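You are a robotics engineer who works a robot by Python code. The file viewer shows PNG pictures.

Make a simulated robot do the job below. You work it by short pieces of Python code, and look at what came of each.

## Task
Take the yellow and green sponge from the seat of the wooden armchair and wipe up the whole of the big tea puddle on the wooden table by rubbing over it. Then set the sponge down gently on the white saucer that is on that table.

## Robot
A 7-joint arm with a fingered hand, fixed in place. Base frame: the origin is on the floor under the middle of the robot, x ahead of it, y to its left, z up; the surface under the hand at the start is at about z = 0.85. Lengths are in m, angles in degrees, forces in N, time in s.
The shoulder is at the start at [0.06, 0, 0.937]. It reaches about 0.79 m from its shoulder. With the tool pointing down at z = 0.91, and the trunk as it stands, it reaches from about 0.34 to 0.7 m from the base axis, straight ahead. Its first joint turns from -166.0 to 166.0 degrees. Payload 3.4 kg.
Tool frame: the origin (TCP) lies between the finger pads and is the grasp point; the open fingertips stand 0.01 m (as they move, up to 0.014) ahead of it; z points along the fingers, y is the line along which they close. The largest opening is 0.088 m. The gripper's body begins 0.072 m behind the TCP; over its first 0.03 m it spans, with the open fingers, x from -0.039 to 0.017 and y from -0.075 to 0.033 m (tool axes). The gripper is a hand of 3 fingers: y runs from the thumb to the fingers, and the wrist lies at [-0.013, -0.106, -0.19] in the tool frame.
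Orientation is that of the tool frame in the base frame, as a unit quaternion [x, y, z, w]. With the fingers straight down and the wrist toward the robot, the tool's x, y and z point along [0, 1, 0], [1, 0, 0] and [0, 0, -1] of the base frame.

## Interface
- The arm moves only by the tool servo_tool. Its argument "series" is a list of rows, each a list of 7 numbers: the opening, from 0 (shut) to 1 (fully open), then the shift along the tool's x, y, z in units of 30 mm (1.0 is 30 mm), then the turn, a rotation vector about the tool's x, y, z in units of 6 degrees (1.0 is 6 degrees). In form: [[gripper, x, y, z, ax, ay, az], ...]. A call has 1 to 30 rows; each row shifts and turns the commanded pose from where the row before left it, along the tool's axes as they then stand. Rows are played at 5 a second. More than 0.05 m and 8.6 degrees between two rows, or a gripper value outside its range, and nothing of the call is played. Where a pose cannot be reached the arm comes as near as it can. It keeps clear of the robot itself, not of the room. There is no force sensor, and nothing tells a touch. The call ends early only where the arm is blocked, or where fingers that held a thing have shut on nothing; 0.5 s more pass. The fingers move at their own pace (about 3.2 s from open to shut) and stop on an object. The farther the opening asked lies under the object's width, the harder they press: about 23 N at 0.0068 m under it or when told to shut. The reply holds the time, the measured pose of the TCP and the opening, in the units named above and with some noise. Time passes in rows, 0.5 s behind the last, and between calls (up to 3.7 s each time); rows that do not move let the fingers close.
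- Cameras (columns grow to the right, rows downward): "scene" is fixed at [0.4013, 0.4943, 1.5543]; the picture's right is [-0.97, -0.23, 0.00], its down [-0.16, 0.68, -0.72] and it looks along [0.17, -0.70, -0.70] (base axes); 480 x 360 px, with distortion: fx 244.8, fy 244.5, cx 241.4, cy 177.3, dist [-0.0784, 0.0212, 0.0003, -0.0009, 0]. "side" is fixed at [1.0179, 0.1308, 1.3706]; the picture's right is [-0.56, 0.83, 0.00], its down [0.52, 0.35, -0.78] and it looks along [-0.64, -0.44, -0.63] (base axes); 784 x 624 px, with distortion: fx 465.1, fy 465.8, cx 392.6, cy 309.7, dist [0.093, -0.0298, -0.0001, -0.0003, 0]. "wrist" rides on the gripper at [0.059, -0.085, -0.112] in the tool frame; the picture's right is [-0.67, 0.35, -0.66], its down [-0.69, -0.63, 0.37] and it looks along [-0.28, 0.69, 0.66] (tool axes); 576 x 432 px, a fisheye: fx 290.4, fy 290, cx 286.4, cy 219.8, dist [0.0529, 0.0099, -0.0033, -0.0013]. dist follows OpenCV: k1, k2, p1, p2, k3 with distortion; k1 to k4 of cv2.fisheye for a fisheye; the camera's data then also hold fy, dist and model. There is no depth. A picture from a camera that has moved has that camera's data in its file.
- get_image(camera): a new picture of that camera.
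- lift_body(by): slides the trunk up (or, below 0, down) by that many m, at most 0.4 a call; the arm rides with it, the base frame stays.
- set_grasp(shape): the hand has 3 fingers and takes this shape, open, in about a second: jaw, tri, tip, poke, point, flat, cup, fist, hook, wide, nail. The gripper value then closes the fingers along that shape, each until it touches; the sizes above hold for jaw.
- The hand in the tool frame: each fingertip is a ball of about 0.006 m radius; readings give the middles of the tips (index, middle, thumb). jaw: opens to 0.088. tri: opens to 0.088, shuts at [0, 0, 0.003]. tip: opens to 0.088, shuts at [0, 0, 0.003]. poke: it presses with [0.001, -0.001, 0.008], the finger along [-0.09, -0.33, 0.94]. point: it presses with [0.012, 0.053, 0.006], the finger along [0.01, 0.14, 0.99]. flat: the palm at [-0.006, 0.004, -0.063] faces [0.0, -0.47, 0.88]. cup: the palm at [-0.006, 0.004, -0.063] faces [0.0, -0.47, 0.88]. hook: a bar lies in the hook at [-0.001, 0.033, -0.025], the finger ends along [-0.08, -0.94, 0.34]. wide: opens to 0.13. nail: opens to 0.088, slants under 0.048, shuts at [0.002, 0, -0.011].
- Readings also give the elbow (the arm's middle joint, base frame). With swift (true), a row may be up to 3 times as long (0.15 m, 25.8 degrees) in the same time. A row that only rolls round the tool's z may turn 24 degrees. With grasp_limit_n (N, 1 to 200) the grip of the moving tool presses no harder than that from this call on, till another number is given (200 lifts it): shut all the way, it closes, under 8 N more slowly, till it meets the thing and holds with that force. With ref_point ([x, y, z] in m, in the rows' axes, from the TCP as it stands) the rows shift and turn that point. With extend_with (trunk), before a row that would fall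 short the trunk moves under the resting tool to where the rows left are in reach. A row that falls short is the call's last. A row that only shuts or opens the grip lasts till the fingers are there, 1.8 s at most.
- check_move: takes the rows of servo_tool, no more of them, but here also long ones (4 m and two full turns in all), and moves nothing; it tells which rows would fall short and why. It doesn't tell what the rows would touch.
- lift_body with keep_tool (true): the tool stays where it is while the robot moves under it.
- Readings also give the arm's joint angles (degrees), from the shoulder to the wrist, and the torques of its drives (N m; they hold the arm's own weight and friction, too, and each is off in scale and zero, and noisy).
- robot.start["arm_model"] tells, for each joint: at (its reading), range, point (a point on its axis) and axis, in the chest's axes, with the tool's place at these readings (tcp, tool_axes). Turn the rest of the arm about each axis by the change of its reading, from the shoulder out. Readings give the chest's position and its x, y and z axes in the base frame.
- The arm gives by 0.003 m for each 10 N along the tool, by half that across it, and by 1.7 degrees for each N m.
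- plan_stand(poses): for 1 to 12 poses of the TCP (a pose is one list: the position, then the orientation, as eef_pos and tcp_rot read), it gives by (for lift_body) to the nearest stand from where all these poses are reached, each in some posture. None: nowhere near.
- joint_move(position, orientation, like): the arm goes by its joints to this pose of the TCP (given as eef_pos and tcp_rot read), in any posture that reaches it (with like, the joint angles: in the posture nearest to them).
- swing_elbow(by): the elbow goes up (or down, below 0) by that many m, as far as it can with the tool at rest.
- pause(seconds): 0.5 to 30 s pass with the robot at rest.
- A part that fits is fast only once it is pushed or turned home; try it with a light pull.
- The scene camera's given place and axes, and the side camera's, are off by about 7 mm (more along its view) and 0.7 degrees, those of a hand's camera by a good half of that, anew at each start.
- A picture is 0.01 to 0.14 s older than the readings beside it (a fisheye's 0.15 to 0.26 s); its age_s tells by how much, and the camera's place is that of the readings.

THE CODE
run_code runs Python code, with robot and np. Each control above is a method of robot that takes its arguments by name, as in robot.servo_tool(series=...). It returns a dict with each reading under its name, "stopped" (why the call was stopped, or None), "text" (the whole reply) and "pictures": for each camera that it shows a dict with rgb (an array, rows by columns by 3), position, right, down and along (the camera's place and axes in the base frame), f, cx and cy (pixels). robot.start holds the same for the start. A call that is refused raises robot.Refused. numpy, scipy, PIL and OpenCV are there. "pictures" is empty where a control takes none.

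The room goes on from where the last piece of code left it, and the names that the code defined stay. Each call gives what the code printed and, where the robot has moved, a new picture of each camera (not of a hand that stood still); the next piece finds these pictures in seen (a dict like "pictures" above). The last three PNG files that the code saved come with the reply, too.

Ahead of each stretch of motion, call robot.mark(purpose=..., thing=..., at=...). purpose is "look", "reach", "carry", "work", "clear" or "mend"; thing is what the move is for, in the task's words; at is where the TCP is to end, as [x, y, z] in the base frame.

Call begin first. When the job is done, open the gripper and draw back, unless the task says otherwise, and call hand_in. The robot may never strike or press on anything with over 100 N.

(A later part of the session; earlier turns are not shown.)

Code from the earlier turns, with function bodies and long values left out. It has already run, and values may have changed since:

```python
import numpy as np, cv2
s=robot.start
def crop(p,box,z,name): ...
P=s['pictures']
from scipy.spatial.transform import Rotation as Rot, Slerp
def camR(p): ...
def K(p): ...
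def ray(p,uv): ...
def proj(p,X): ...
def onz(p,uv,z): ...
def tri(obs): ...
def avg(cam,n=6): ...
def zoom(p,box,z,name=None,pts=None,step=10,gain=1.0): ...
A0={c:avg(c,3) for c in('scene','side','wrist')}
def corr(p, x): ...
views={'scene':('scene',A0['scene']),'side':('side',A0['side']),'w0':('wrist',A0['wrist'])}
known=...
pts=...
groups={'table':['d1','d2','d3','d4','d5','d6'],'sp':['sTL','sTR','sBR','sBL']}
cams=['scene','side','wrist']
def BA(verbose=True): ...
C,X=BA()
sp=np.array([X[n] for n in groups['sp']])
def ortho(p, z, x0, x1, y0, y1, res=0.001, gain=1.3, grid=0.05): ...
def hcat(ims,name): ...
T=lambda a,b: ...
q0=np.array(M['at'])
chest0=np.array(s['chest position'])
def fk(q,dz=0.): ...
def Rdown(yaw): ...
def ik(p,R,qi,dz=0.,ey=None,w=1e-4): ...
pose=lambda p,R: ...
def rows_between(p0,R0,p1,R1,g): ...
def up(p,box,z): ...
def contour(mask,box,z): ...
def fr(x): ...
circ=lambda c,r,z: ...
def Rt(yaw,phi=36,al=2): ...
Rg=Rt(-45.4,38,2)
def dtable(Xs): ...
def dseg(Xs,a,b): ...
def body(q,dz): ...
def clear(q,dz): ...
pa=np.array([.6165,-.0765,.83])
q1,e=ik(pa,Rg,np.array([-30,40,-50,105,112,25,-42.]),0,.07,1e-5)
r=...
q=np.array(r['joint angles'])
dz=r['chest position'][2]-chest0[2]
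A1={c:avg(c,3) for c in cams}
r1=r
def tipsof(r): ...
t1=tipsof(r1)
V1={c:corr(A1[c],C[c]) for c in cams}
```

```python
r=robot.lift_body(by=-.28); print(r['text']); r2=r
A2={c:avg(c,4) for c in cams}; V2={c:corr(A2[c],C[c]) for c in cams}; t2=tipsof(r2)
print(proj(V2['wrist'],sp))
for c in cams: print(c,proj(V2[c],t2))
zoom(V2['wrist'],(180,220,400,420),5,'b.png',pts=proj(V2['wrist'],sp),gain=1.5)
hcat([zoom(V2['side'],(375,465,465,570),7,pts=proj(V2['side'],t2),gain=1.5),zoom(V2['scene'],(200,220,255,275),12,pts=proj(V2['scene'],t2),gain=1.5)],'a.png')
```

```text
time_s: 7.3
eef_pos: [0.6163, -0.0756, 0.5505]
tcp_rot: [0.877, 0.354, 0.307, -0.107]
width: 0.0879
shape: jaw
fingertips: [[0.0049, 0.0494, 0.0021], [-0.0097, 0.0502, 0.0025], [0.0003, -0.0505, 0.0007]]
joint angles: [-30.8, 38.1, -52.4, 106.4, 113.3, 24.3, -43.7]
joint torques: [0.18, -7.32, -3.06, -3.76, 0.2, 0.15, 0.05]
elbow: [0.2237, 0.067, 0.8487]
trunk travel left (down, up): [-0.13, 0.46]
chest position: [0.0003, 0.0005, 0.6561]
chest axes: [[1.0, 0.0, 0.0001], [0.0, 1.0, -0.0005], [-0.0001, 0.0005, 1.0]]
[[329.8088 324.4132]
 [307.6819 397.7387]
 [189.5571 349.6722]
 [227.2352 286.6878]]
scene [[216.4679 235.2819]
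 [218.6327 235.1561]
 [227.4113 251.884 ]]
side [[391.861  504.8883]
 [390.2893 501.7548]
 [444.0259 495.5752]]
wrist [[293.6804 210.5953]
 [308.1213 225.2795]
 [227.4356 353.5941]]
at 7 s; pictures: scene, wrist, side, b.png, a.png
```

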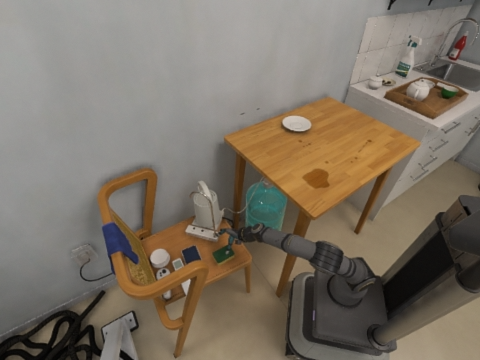

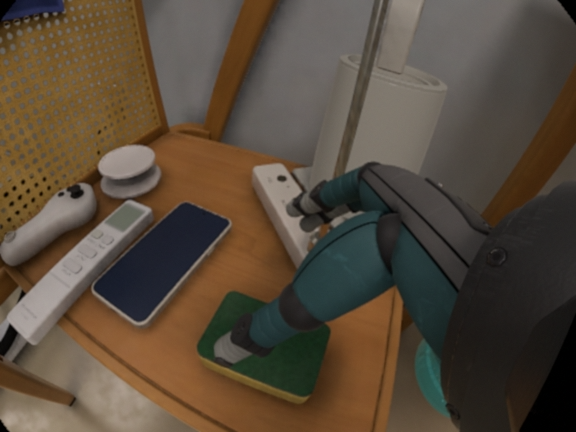

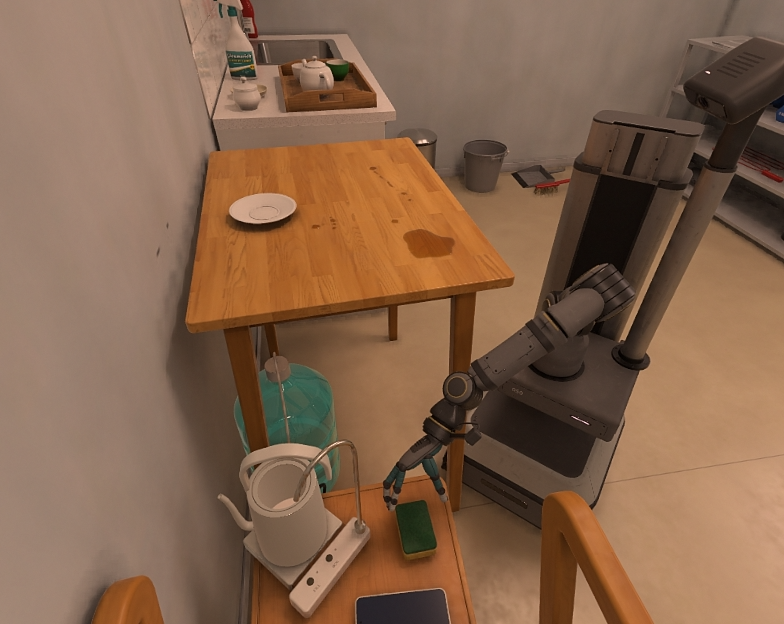

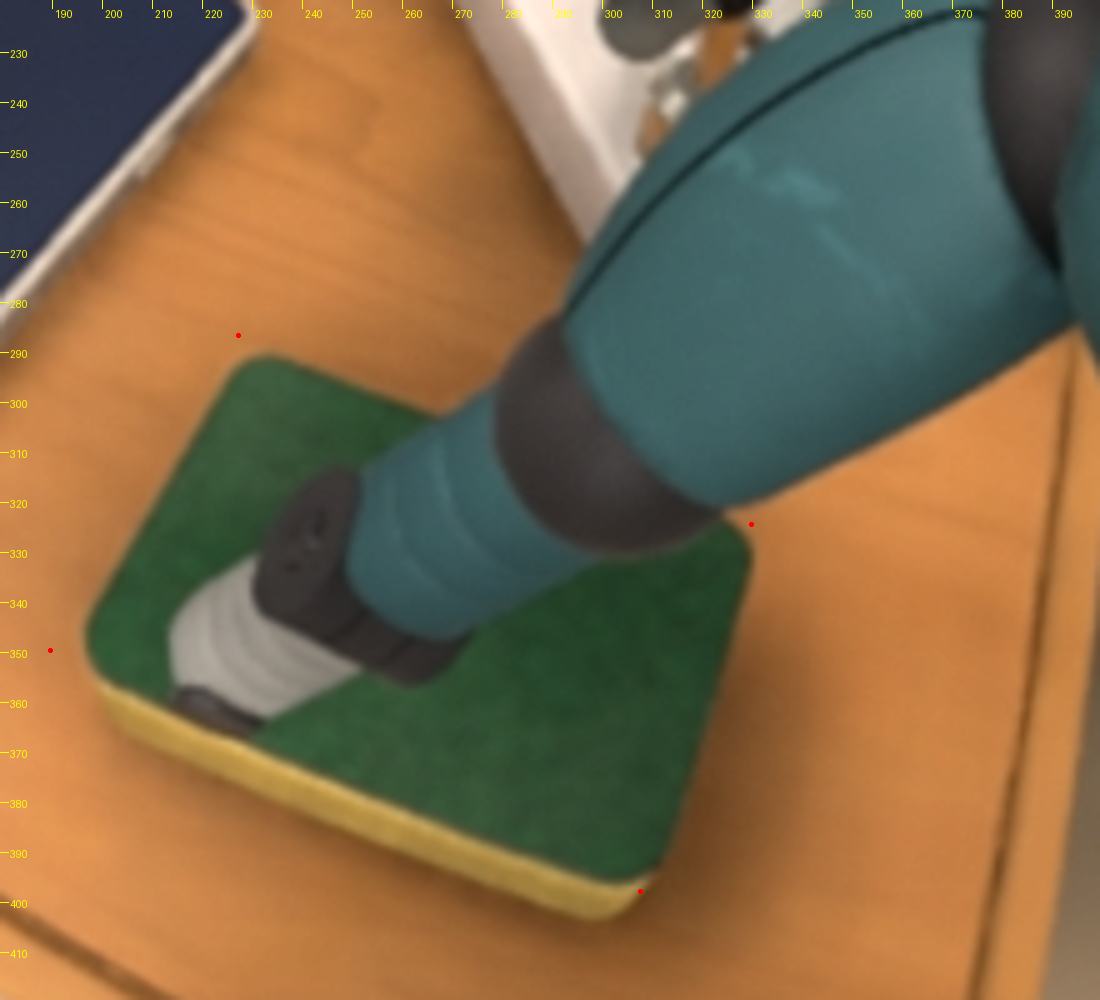

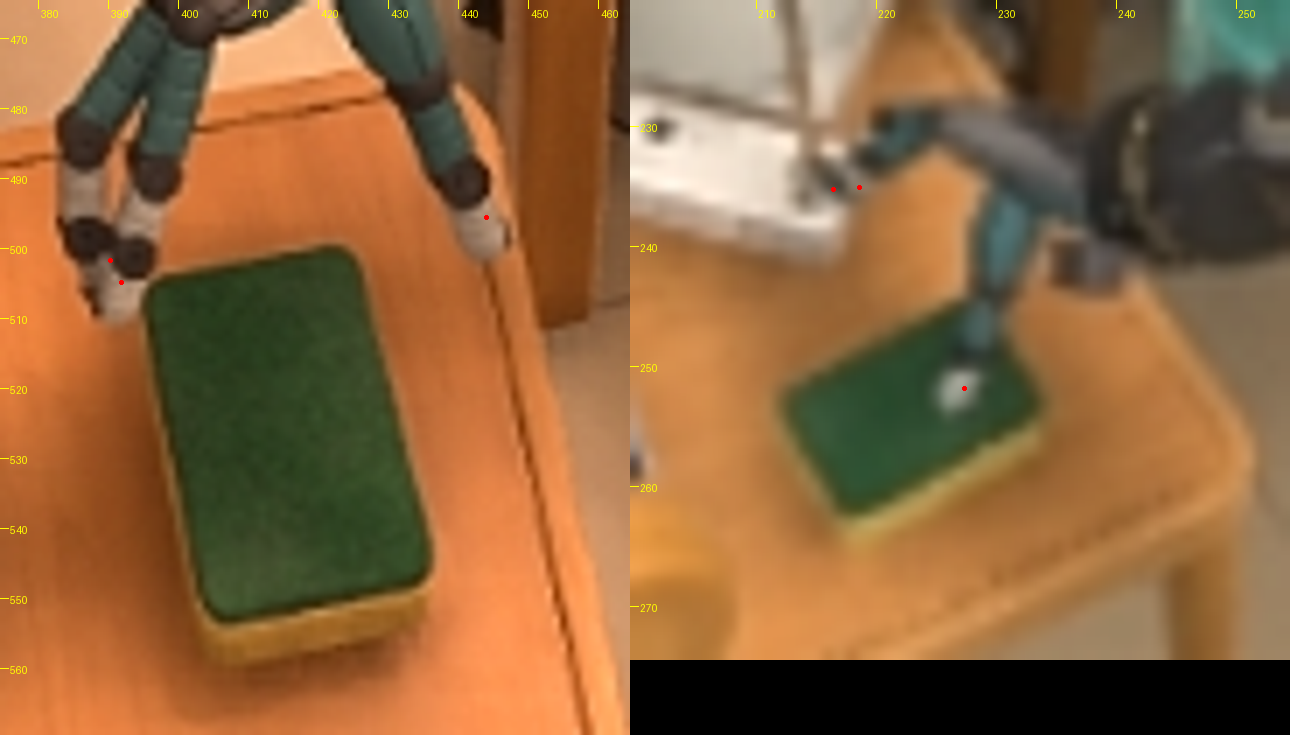

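```python
ps=[robot.get_image(camera='wrist') for _ in range(4)]
print([p['pictures']['wrist']['position'] for p in ps], ps[0].keys())
for rr,AA in((s,A0),(r1,A1),(r2,A2)):
    R=Rot.from_quat(rr['tcp_rot']); print(R.inv().apply(AA['wrist']['position']-rr['eef_pos']),np.degrees((R.inv()*Rot.from_matrix(camR(AA['wrist']))).as_rotvec()))
R=Rot.from_quat(s['tcp_rot']); print(R.inv().apply(P['wrist']['position']-s['eef_pos']),np.degrees((R.inv()*Rot.from_matrix(camR(P['wrist']))).as_rotvec()))
views['w1']=('wrist',A1['wrist']); views['w2']=('wrist',A2['wrist'])
known+=[('side',t1[0],(391.8,407.2),1),('side',t1[2],(456.8,398.7),1),('scene',t1[2],(223.8,214),1),
 ('side',t2[0],(391.2,507.3),1),('side',t2[2],(443.7,498.4),1),('scene',t2[2],(226.6,252.3),.7),
 ('w2',t2[0],(294,208.5),3),('w2',t2[1],(308.3,223.3),3),('w2',t2[2],(226.5,351),4),
 ('w1',t1[0],(294,208.5),3),('w1',t1[1],(308.3,223.3),3),('w1',t1[2],(226.5,351),4)]
pts['sTL'].update(w1=(290,399.7),w2=(331.5,325.3)); pts['sBL'].update(w1=(236,379.5),w2=(229.3,288))
pts['sBR'].update(w1=(220.3,413.5),w2=(192.5,351.5)); pts['sTR'].update(w2=(310.5,397.5))
C,X=BA()
sp=np.array([X[n] for n in groups['sp']]); print(sp.mean(0),[np.linalg.norm(sp[i]-sp[(i+1)%4]) for i in range(4)])
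d=sp[2]+sp[3]-sp[0]-sp[1]; ang=np.degrees(np.arctan2(d[1],d[0])); print(ang)
def rrect(c,ang,L,Wd,z,rad=.008,n=8):
    o=[]
    for k,(sx,sy) in enumerate(((1,1),(-1,1),(-1,-1),(1,-1))):
        for a in np.linspace(0,np.pi/2,4)+k*np.pi/2: o.append([sx*(L/2-rad)+rad*np.cos(a),sy*(Wd/2-rad)+rad*np.sin(a)])
    for u in np.linspace(-1,1,n): o+=[[u*(L/2-rad),Wd/2],[u*(L/2-rad),-Wd/2],[L/2,u*(Wd/2-rad)],[-L/2,u*(Wd/2-rad)]]
    o=np.array(o); return Rot.from_euler('z',ang,degrees=True).apply(np.c_[o,np.zeros(len(o))])+[c[0],c[1],z]
sc=sp.mean(0); V={c:corr(A0[c],C[c]) for c in cams}; V2={c:corr(A2[c],C[c]) for c in cams}
mod=np.r_[rrect(sc,ang,.095,.064,sc[2]),rrect(sc,ang,.095,.064,sc[2]-.03)]
zoom(V2['wrist'],(180,270,350,420),6,'b.png',pts=proj(V2['wrist'],mod),gain=1.5)
hcat([zoom(V['side'],(385,490,445,570),10,pts=proj(V['side'],mod),gain=1.5),zoom(V['scene'],(205,238,240,272),18,pts=proj(V['scene'],mod),gain=1.5)],'a.png')
```

```text
[array([ 0.5391, -0.0265,  0.6738]), array([ 0.5391, -0.0265,  0.6738]), array([ 0.5391, -0.0265,  0.6738]), array([ 0.5391, -0.0265,  0.6738])] dict_keys(['stopped', 'text', 'taken', 'pictures'])
[ 0.0591 -0.0855 -0.112 ] [-41.5653  46.9019 130.7526]
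[ 0.0577 -0.0848 -0.1134] [-41.782   46.9844 130.6737]
[ 0.0597 -0.085  -0.1131] [-41.5163  46.8105 130.7525]
[ 0.0591 -0.0855 -0.112 ] [-41.5653  46.9019 130.7526]
cost 14.788806763178442 87 1.9114989081208795
scene [ 0.0032 -0.0006  0.0153] [0.3024 0.572  0.3049]
side [ 0.0025  0.0002 -0.0062] [-0.4141  0.4744 -0.036 ]
wrist [ 0.0034  0.0014 -0.0046] [-0.0033 -0.0421  0.1062]
d1 [ 0.2137 -0.3976  0.8516] [0.0013 0.0013 0.0012] [ 0.2192 -0.3997  0.8521]
d2 [ 0.3363 -0.531   0.8516] [0.0014 0.0015 0.0012] [ 0.3435 -0.5324  0.851 ]
d3 [ 0.2918 -0.5177  0.8516] [0.0014 0.0015 0.0012] [ 0.2984 -0.5191  0.8513]
d4 [ 0.1029 -0.4265  0.8517] [0.0014 0.0013 0.0012] [ 0.109  -0.4282  0.854 ]
d5 [ 0.0805 -0.4583  0.8517] [0.0015 0.0014 0.0012] [ 0.087  -0.4598  0.854 ]
d6 [-0.0032 -0.6162  0.8517] [0.0026 0.0027 0.0012] [ 0.0066 -0.6204  0.8552]
sTL [ 0.6047 -0.1334  0.4589] [0.0009 0.0011 0.0017] [ 0.6096 -0.1329  0.4595]
sTR [ 0.5592 -0.0873  0.4591] [0.0009 0.0009 0.0017] [ 0.5642 -0.0864  0.4617]
sBR [ 0.6262 -0.0207  0.4588] [0.0009 0.0008 0.0016] [ 0.6306 -0.0209  0.4576]
sBL [ 0.672  -0.0672  0.4589] [0.001  0.0009 0.0016] [ 0.6768 -0.0663  0.4573]
m1 [ 0.6473 -0.6239  0.9071] [0.0022 0.0044 0.003 ] [ 0.66   -0.6068  0.9199]
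m2 [ 0.5768 -0.695   0.9073] [0.0025 0.0048 0.003 ] [ 0.5908 -0.6785  0.9192]
sau [ 0.3651 -0.6598  0.8583] [0.0031 0.0042 0.0029] [ 0.379  -0.6525  0.8659]
[ 0.6155 -0.0771  0.4589] [np.float64(0.06472698673859466), np.float64(0.0945503916205815), np.float64(0.065279463346851), np.float64(0.09437444607824477)]
44.69478111058041
at 7 s; pictures: b.png, a.png
```

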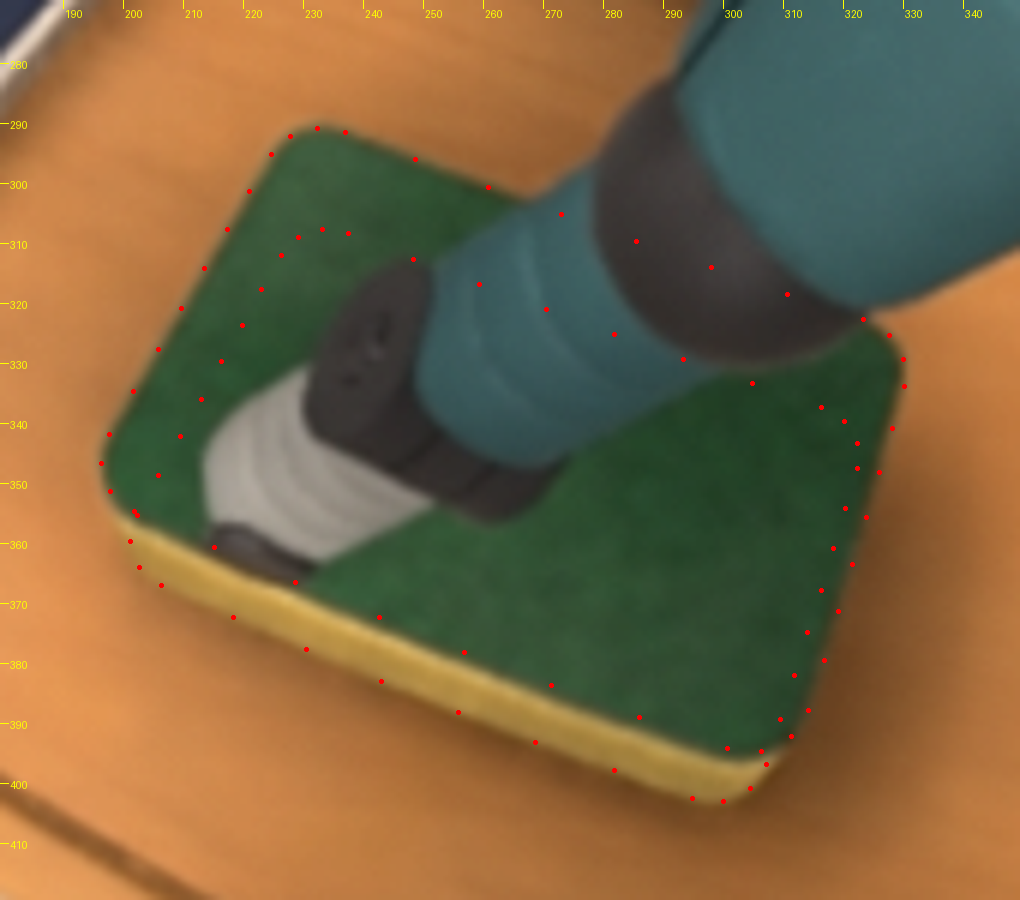

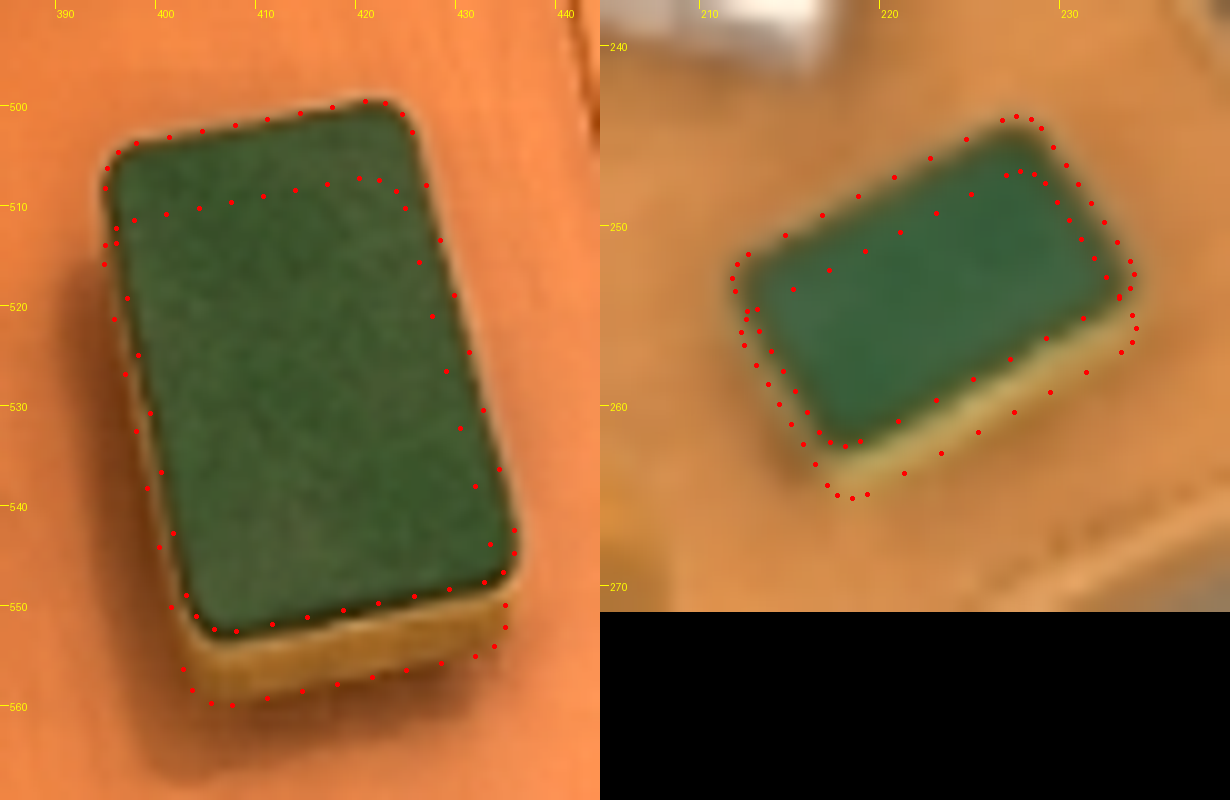

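```python
cur=[np.array([.6165,-.0760,.5502]),Rg]
def mkrows(path,g,start=None):
    p,R=start or cur; rows=[]
    gs=np.broadcast_to(g,len(path))
    for (p1,R1),gi in zip(path,gs):
        rows.append(rows_between(p,R,p1,R1,gi)); p,R=np.array(p1),R1
    return rows
LOG=[]
def go(path,g,**kw):
    r=robot.servo_tool(series=mkrows(path,g),**kw)
    cur[0]=np.array(path[-1][0]); cur[1]=path[-1][1]
    LOG.append((cur[0].copy(),cur[1],r))
    print(r['text']); print('stopped',r['stopped'],'err',np.array(r['eef_pos'])-cur[0],np.degrees((Rot.from_quat(r['tcp_rot'])*cur[1].inv()).as_rotvec()))
    return r
def ease(n): 
    u=np.arange(1,n+1)/n; return .5-.5*np.cos(np.pi*u)
def line(p1,R1,n,start=None):
    p,R=start or cur; sl=Slerp([0,1],Rot.concatenate([R,R1]))
    return [(p+(np.array(p1)-p)*u,sl(min(u,1))) for u in ease(n)]
G=np.array([.6142,-.0785,.452])
robot.mark(purpose='reach',thing='yellow and green sponge',at=G.tolist())
r=go(line(G,Rg,8),np.linspace(1,.94,8)); r3=r
A3={c:avg(c,3) for c in cams}; V3={c:corr(A3[c],C[c]) for c in cams}; t3=tipsof(r3); print(t3)
zoom(V3['wrist'],(130,130,400,400),4,'b.png',pts=proj(V3['wrist'],mod),gain=1.5)
hcat([zoom(V3['side'],(375,480,460,570),9,pts=proj(V3['side'],t3),gain=1.5),zoom(V3['scene'],(205,230,245,275),16,pts=proj(V3['scene'],t3),gain=1.5)],'a.png')
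```

```text
time_s: 9.2
eef_pos: [0.6146, -0.08, 0.4525]
tcp_rot: [0.877, 0.354, 0.307, -0.107]
width: 0.0805
shape: jaw
fingertips: [[0.0049, 0.047, 0.0038], [-0.0094, 0.0481, 0.0028], [0.0004, -0.0476, 0.0014]]
joint angles: [-29.2, 56.9, -50.7, 105.4, 140.2, 33.8, -58.7]
joint torques: [0.2, -8.88, -3.35, -2.12, 0.3, 0.37, 0.01]
elbow: [0.2748, 0.0876, 0.7815]
joints allow a turn about the tool's z of: [20.0, -150.0]
trunk travel left (down, up): [-0.13, 0.46]
chest position: [0.0004, 0.0005, 0.6565]
chest axes: [[1.0, 0.0, 0.0], [0.0, 1.0, -0.0006], [0.0, 0.0006, 1.0]]
stopped None err [ 0.0004 -0.0015  0.0005] [-0.1642 -0.0075  0.0073]
[[ 0.6514 -0.1099  0.4539]
 [ 0.6436 -0.119   0.4459]
 [ 0.5828 -0.0446  0.4502]]
at 9 s; pictures: scene, wrist, side, b.png, a.png
```

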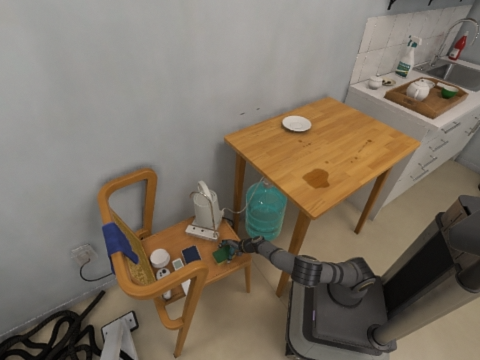

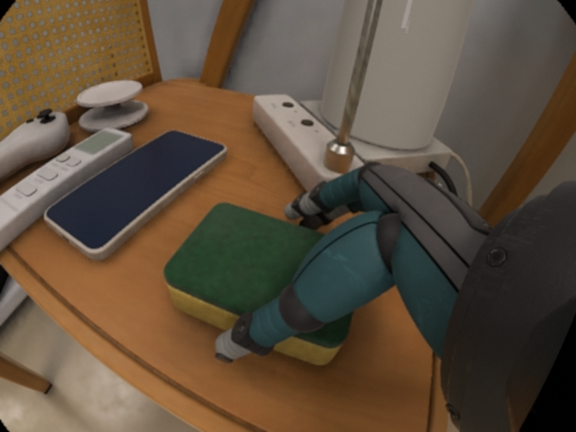

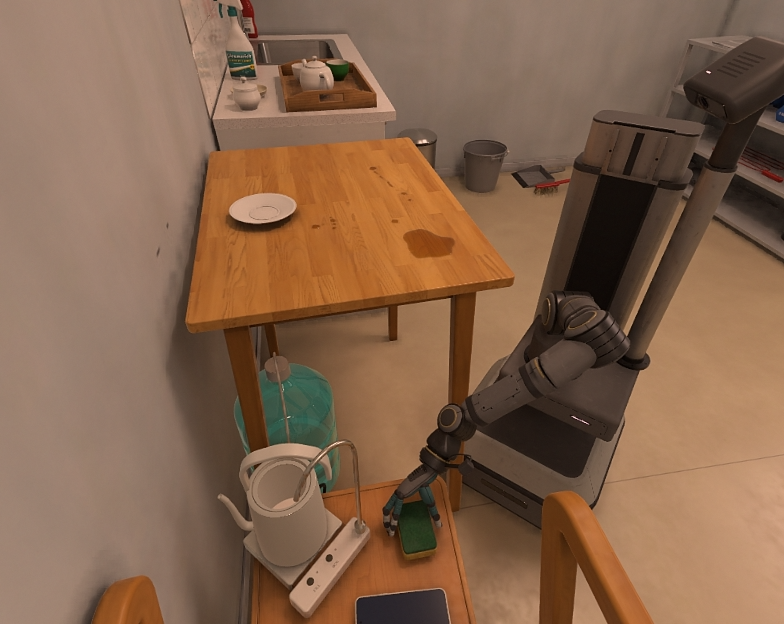

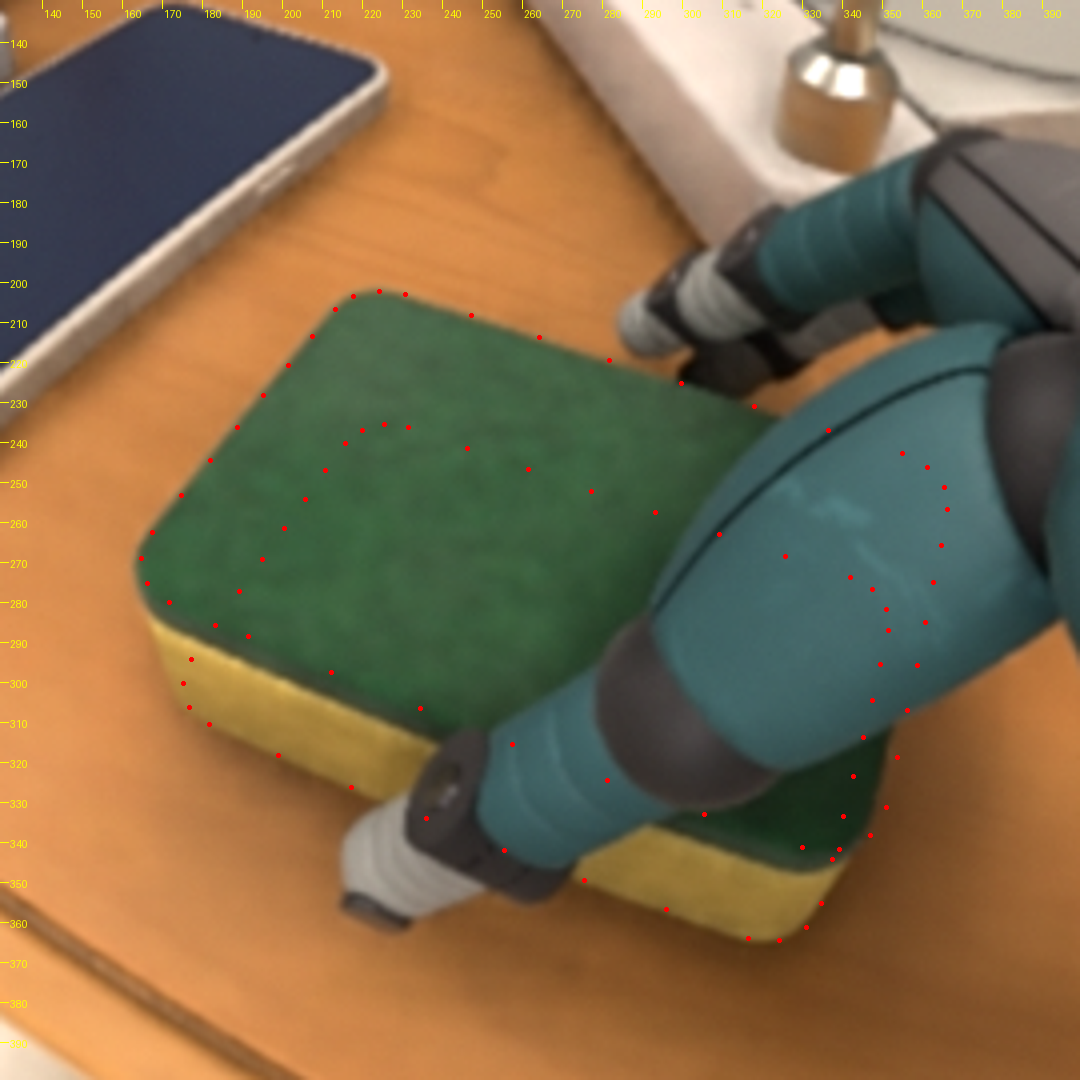

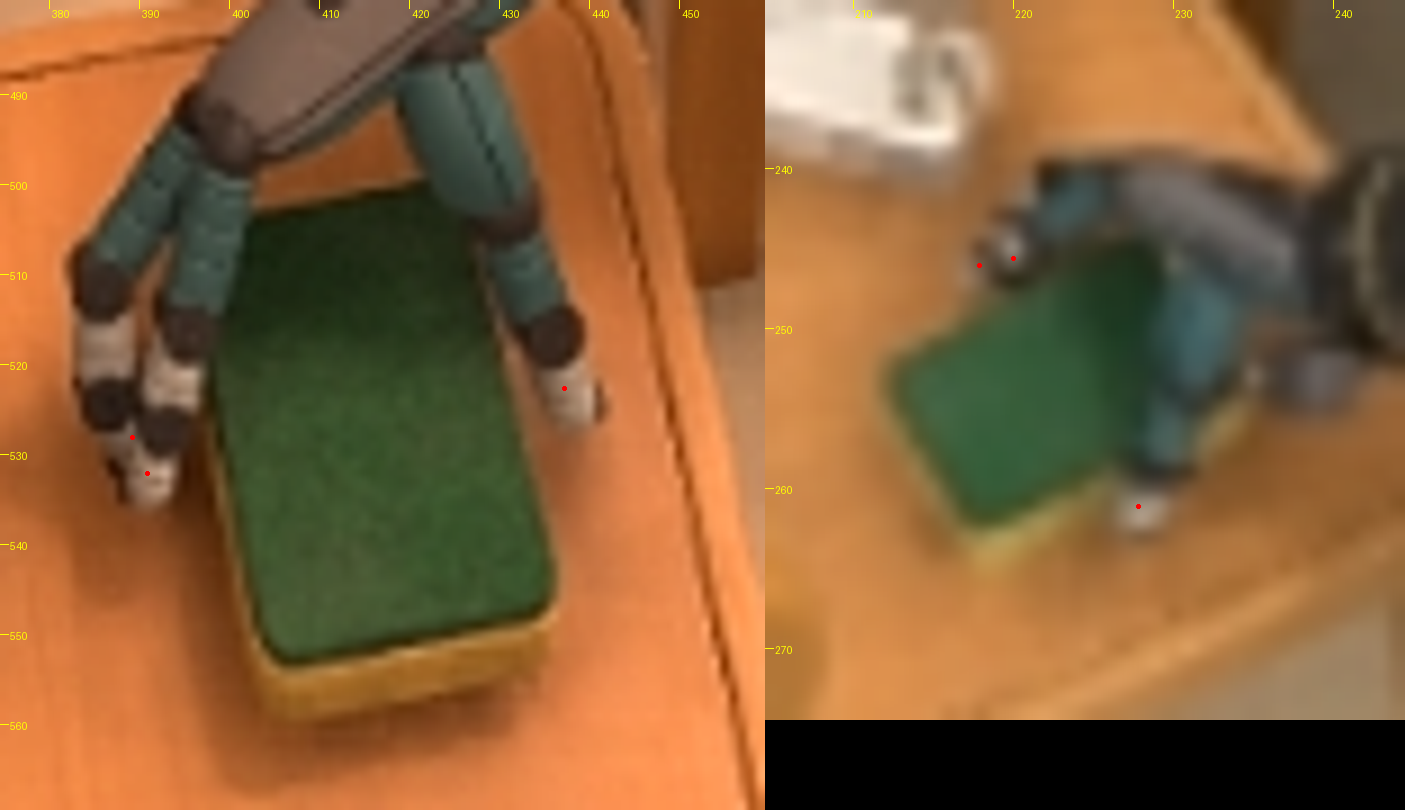

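```python
G2=G-[0,0,.001]
r=go([(G2,Rg),(G2,Rg),(G2,Rg)],0.,grasp_limit_n=18); r4=r
A4={c:avg(c,3) for c in cams}; V4={c:corr(A4[c],C[c]) for c in cams}; t4=tipsof(r4); print(t4)
zoom(V4['wrist'],(130,130,400,400),4,'b.png',pts=proj(V4['wrist'],mod),gain=1.5)
hcat([zoom(V4['side'],(375,480,460,570),9,pts=proj(V4['side'],t4),gain=1.5),zoom(V4['scene'],(205,230,245,275),16,pts=proj(V4['scene'],t4),gain=1.5)],'a.png')
```

```text
time_s: 14.0
eef_pos: [0.615, -0.0811, 0.4513]
tcp_rot: [0.877, 0.353, 0.306, -0.107]
width: 0.0074
shape: jaw
fingertips: [[0.0049, -0.002, 0.0021], [-0.0081, 0.0002, 0.0036], [0.0013, -0.0283, 0.0029]]
joint angles: [-29.1, 57.0, -50.6, 105.3, 140.2, 33.9, -58.7]
joint torques: [0.53, -8.06, -2.84, -1.77, -0.17, 0.03, 0.05]
elbow: [0.2748, 0.0876, 0.7815]
joints allow a turn about the tool's z of: [20.0, -150.0]
trunk travel left (down, up): [-0.13, 0.46]
chest position: [0.0002, 0.0005, 0.6566]
chest axes: [[1.0, 0.0, 0.0003], [0.0, 1.0, -0.0006], [-0.0003, 0.0006, 1.0]]
stopped None err [ 0.0008 -0.0026  0.0003] [-0.1696  0.1054 -0.0808]
[[ 0.6174 -0.0761  0.4526]
 [ 0.6122 -0.0843  0.4435]
 [ 0.5977 -0.0586  0.449 ]]
at 14 s; pictures: scene, wrist, side, b.png, a.png
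```

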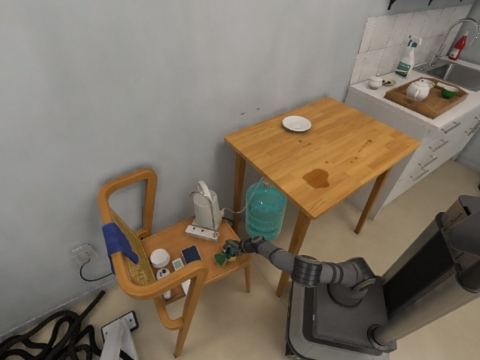

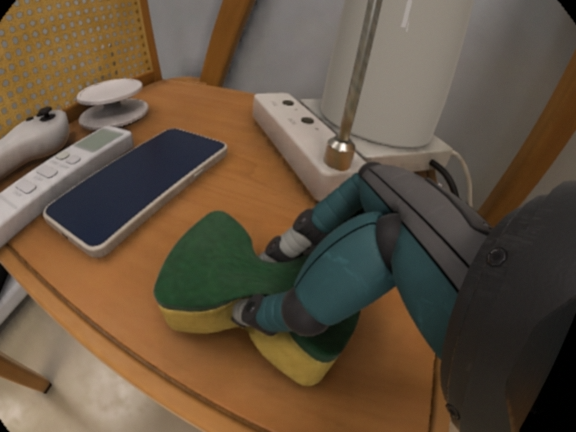

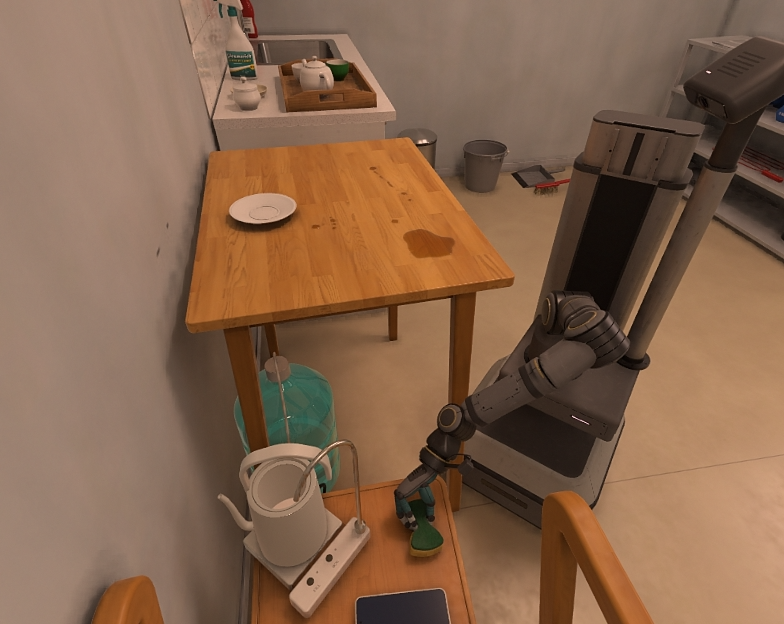

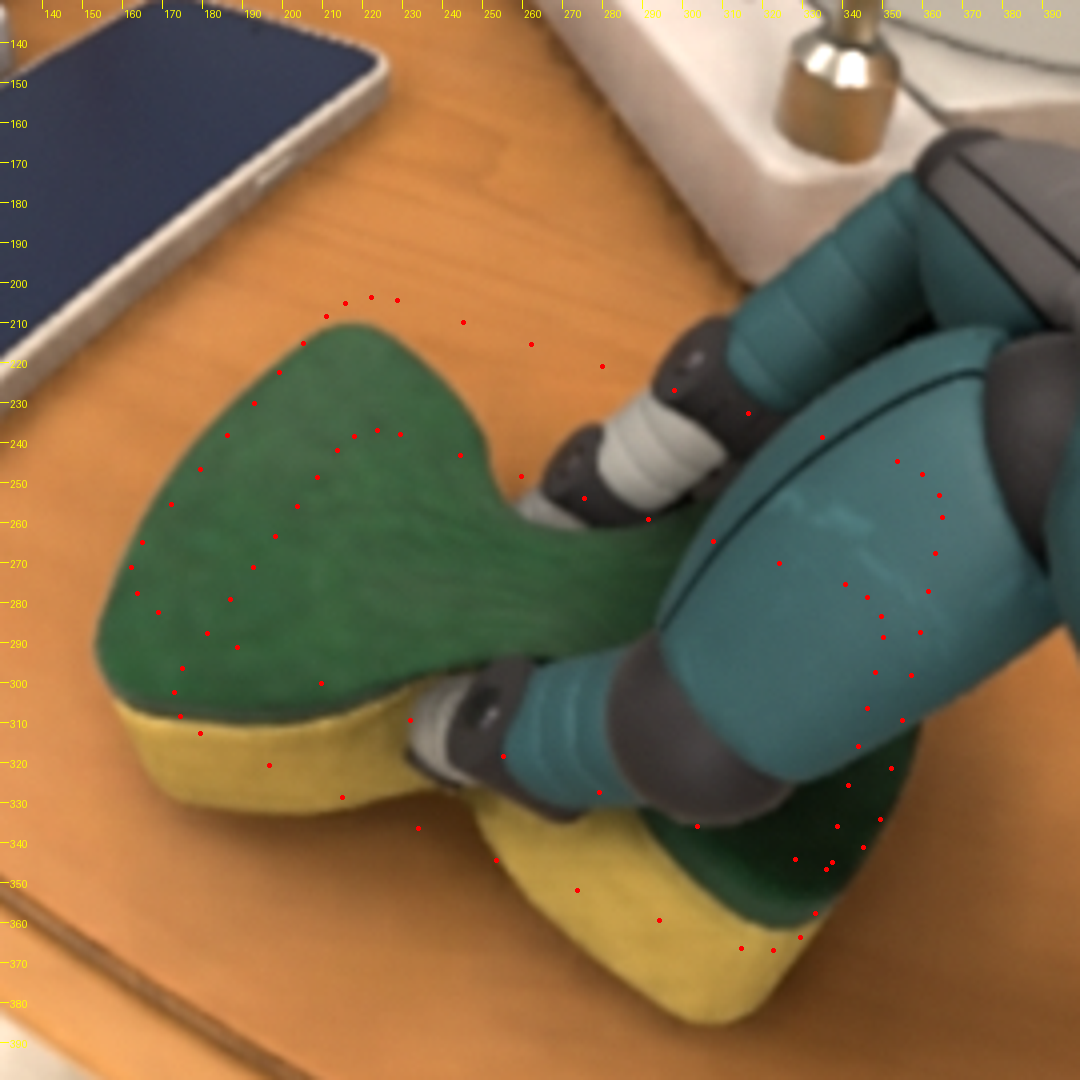

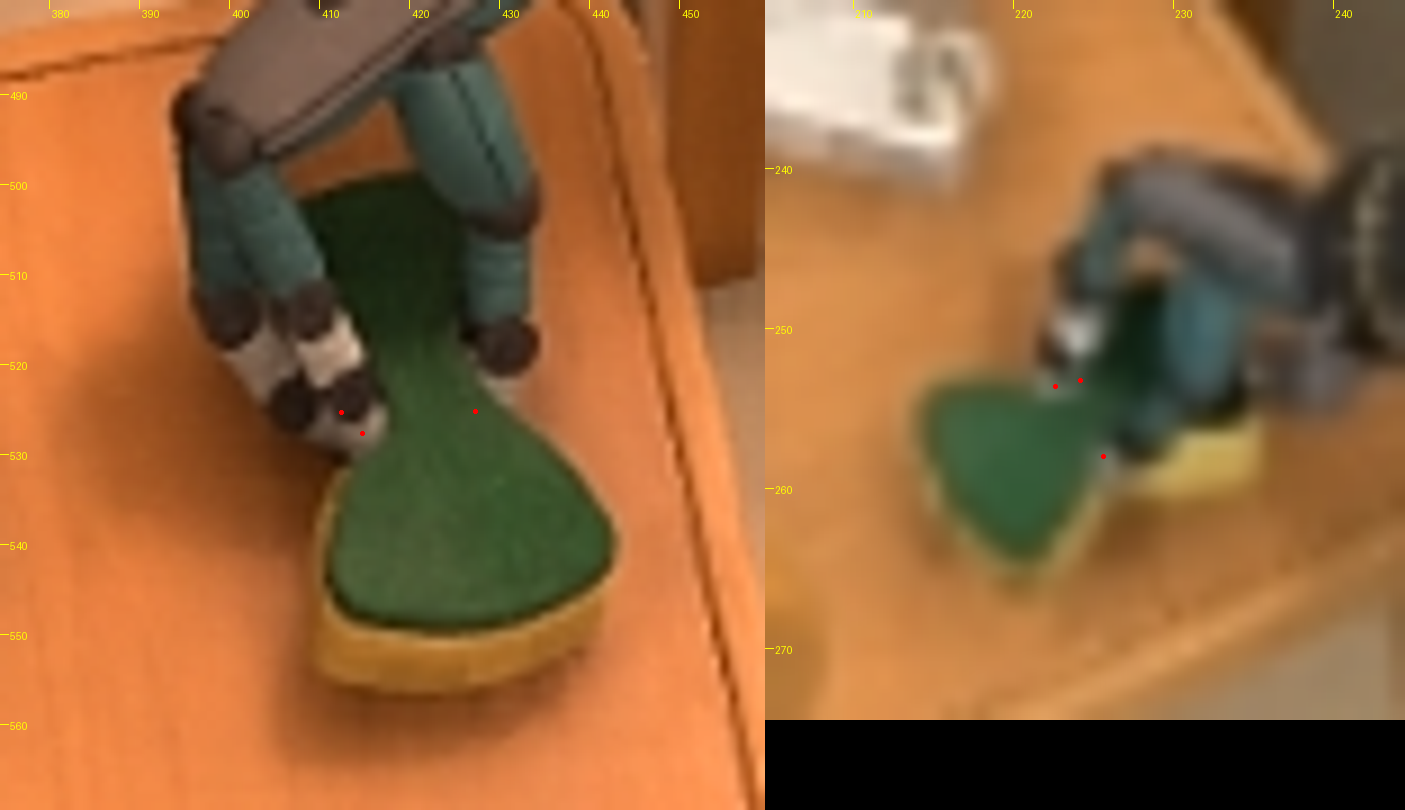

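```python
robot.mark(purpose='mend',thing='yellow and green sponge',at=G2.tolist())
GR=.52
r=go([(G2,Rg)],GR); r5=r
A5={c:avg(c,3) for c in cams}; V5={c:corr(A5[c],C[c]) for c in cams}; t5=tipsof(r5); print(t5)
zoom(V5['wrist'],(130,130,400,400),4,'b.png',pts=proj(V5['wrist'],mod),gain=1.5)
hcat([zoom(V5['side'],(375,480,460,570),9,pts=proj(V5['side'],t5),gain=1.5),zoom(V5['scene'],(205,230,245,275),16,pts=proj(V5['scene'],t5),gain=1.5)],'a.png')
```

```text
time_s: 15.4
eef_pos: [0.6153, -0.0796, 0.4488]
tcp_rot: [0.877, 0.354, 0.307, -0.107]
width: 0.0418
shape: jaw
fingertips: [[0.0046, 0.0265, 0.0032], [-0.009, 0.0311, 0.0013], [-0.0008, -0.0214, 0.0006]]
joint angles: [-29.2, 57.2, -50.6, 105.3, 140.5, 33.9, -58.8]
joint torques: [0.57, -9.38, -3.57, -2.52, 0.23, 0.35, 0.11]
elbow: [0.2724, 0.0917, 0.7772]
joints allow a turn about the tool's z of: [20.0, -150.0]
trunk travel left (down, up): [-0.13, 0.46]
chest position: [0.0004, 0.0005, 0.6565]
chest axes: [[1.0, 0.0, 0.0], [0.0, 1.0, -0.0006], [0.0, 0.0006, 1.0]]
stopped None err [ 0.0011 -0.0011 -0.0022] [-0.1642 -0.0075  0.0073]
[[ 0.6376 -0.095   0.4499]
 [ 0.6322 -0.1067  0.4432]
 [ 0.6004 -0.0643  0.4472]]
at 16 s; pictures: scene, wrist, side, b.png, a.png
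```

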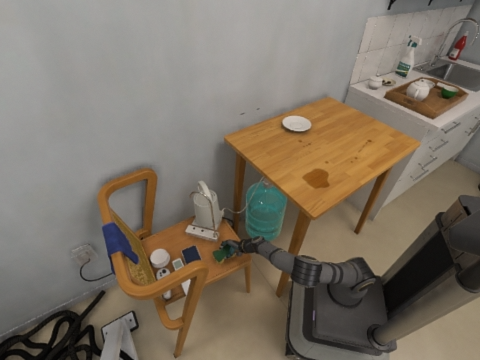

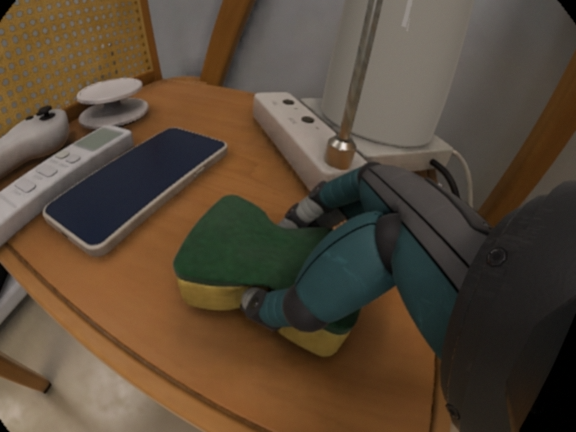

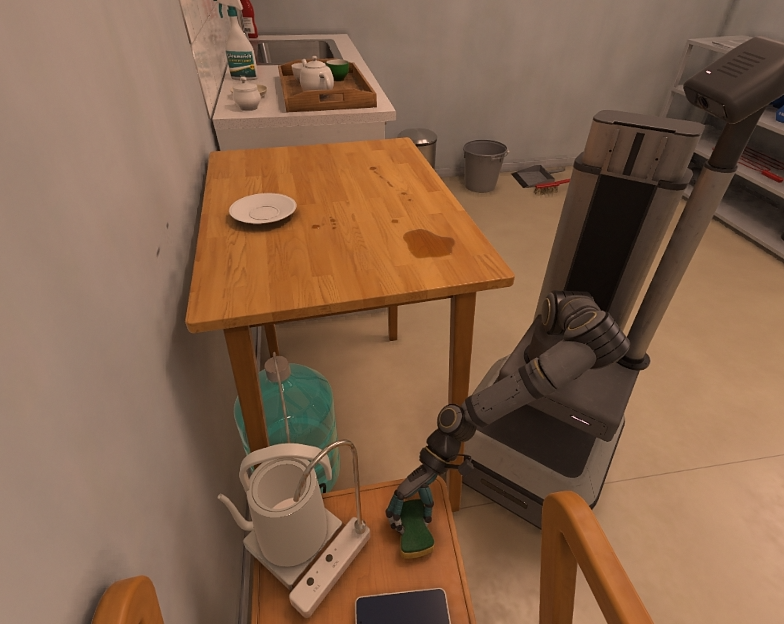

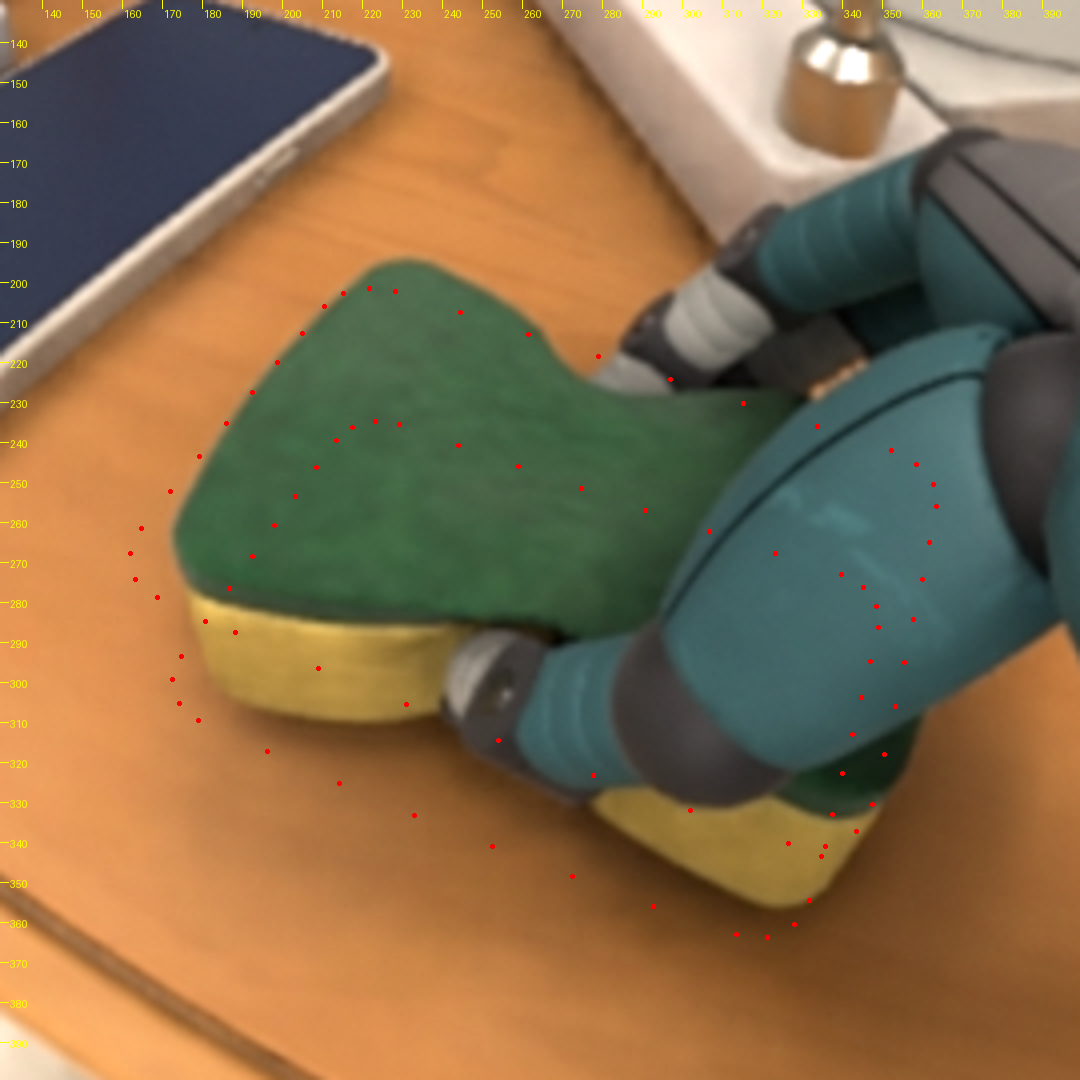

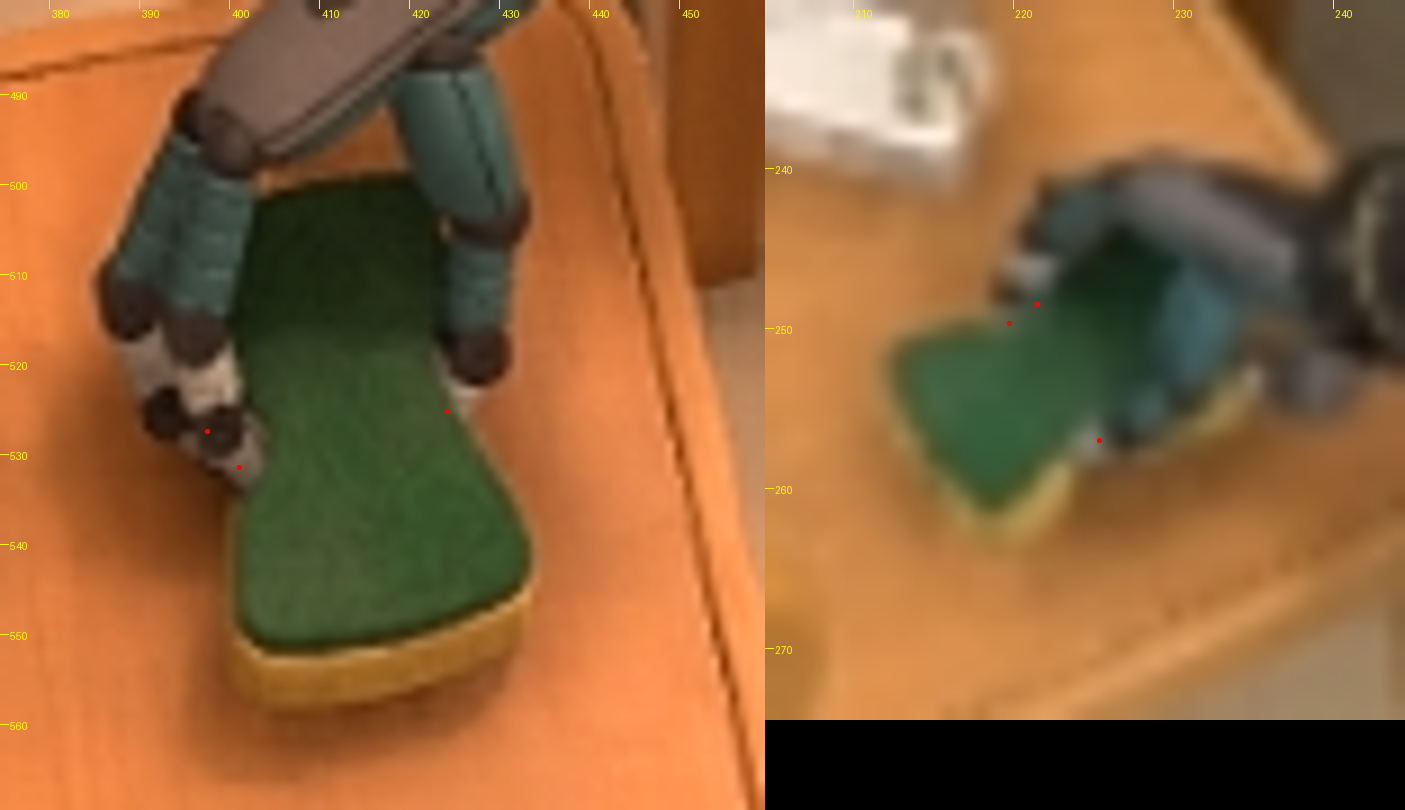

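```python
q=np.array(r['joint angles']); dz=r['chest position'][2]-chest0[2]
cl=np.array([clear(q,dz+d) for d in np.linspace(0,.34,12)]); print(cl.min(0)); assert cl.min()>.02
robot.mark(purpose='carry',thing='yellow and green sponge',at=[.30,-.25,.9])
r=robot.lift_body(by=.335); print(r['text']); r6=r
cur[0]=cur[0]+[0,0,.335]
A6={c:avg(c,3) for c in cams}; V6={c:corr(A6[c],C[c]) for c in cams}; t6=tipsof(r6); print(t6)
zoom(V6['wrist'],(130,130,400,400),4,'b.png',gain=1.3)
hcat([zoom(V6['side'],(375,380,470,470),8,gain=1.5),zoom(V6['scene'],(195,185,250,230),14,gain=1.5)],'a.png')
```

```text
[0.0706 0.0323 0.1395]
time_s: 20.2
eef_pos: [0.6162, -0.0794, 0.7839]
tcp_rot: [0.877, 0.354, 0.307, -0.107]
width: 0.0436
shape: jaw
fingertips: [[0.0052, 0.0278, 0.0039], [-0.009, 0.0293, 0.0046], [-0.0003, -0.0286, 0.0028]]
joint angles: [-29.1, 57.5, -50.5, 105.1, 140.7, 33.9, -58.9]
joint torques: [-0.2, -9.13, -3.65, -2.35, 0.21, 0.44, 0.11]
elbow: [0.2753, 0.0866, 1.1143]
trunk travel left (down, up): [-0.465, 0.125]
chest position: [0.0005, -0.0001, 0.9917]
chest axes: [[1.0, 0.0, 0.0], [0.0, 1.0, -0.0006], [0.0, 0.0006, 1.0]]
[[ 0.64   -0.0951  0.7848]
 [ 0.6334 -0.1038  0.7756]
 [ 0.5977 -0.0577  0.7807]]
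at 20 s; pictures: scene, wrist, side, b.png, a.png
```

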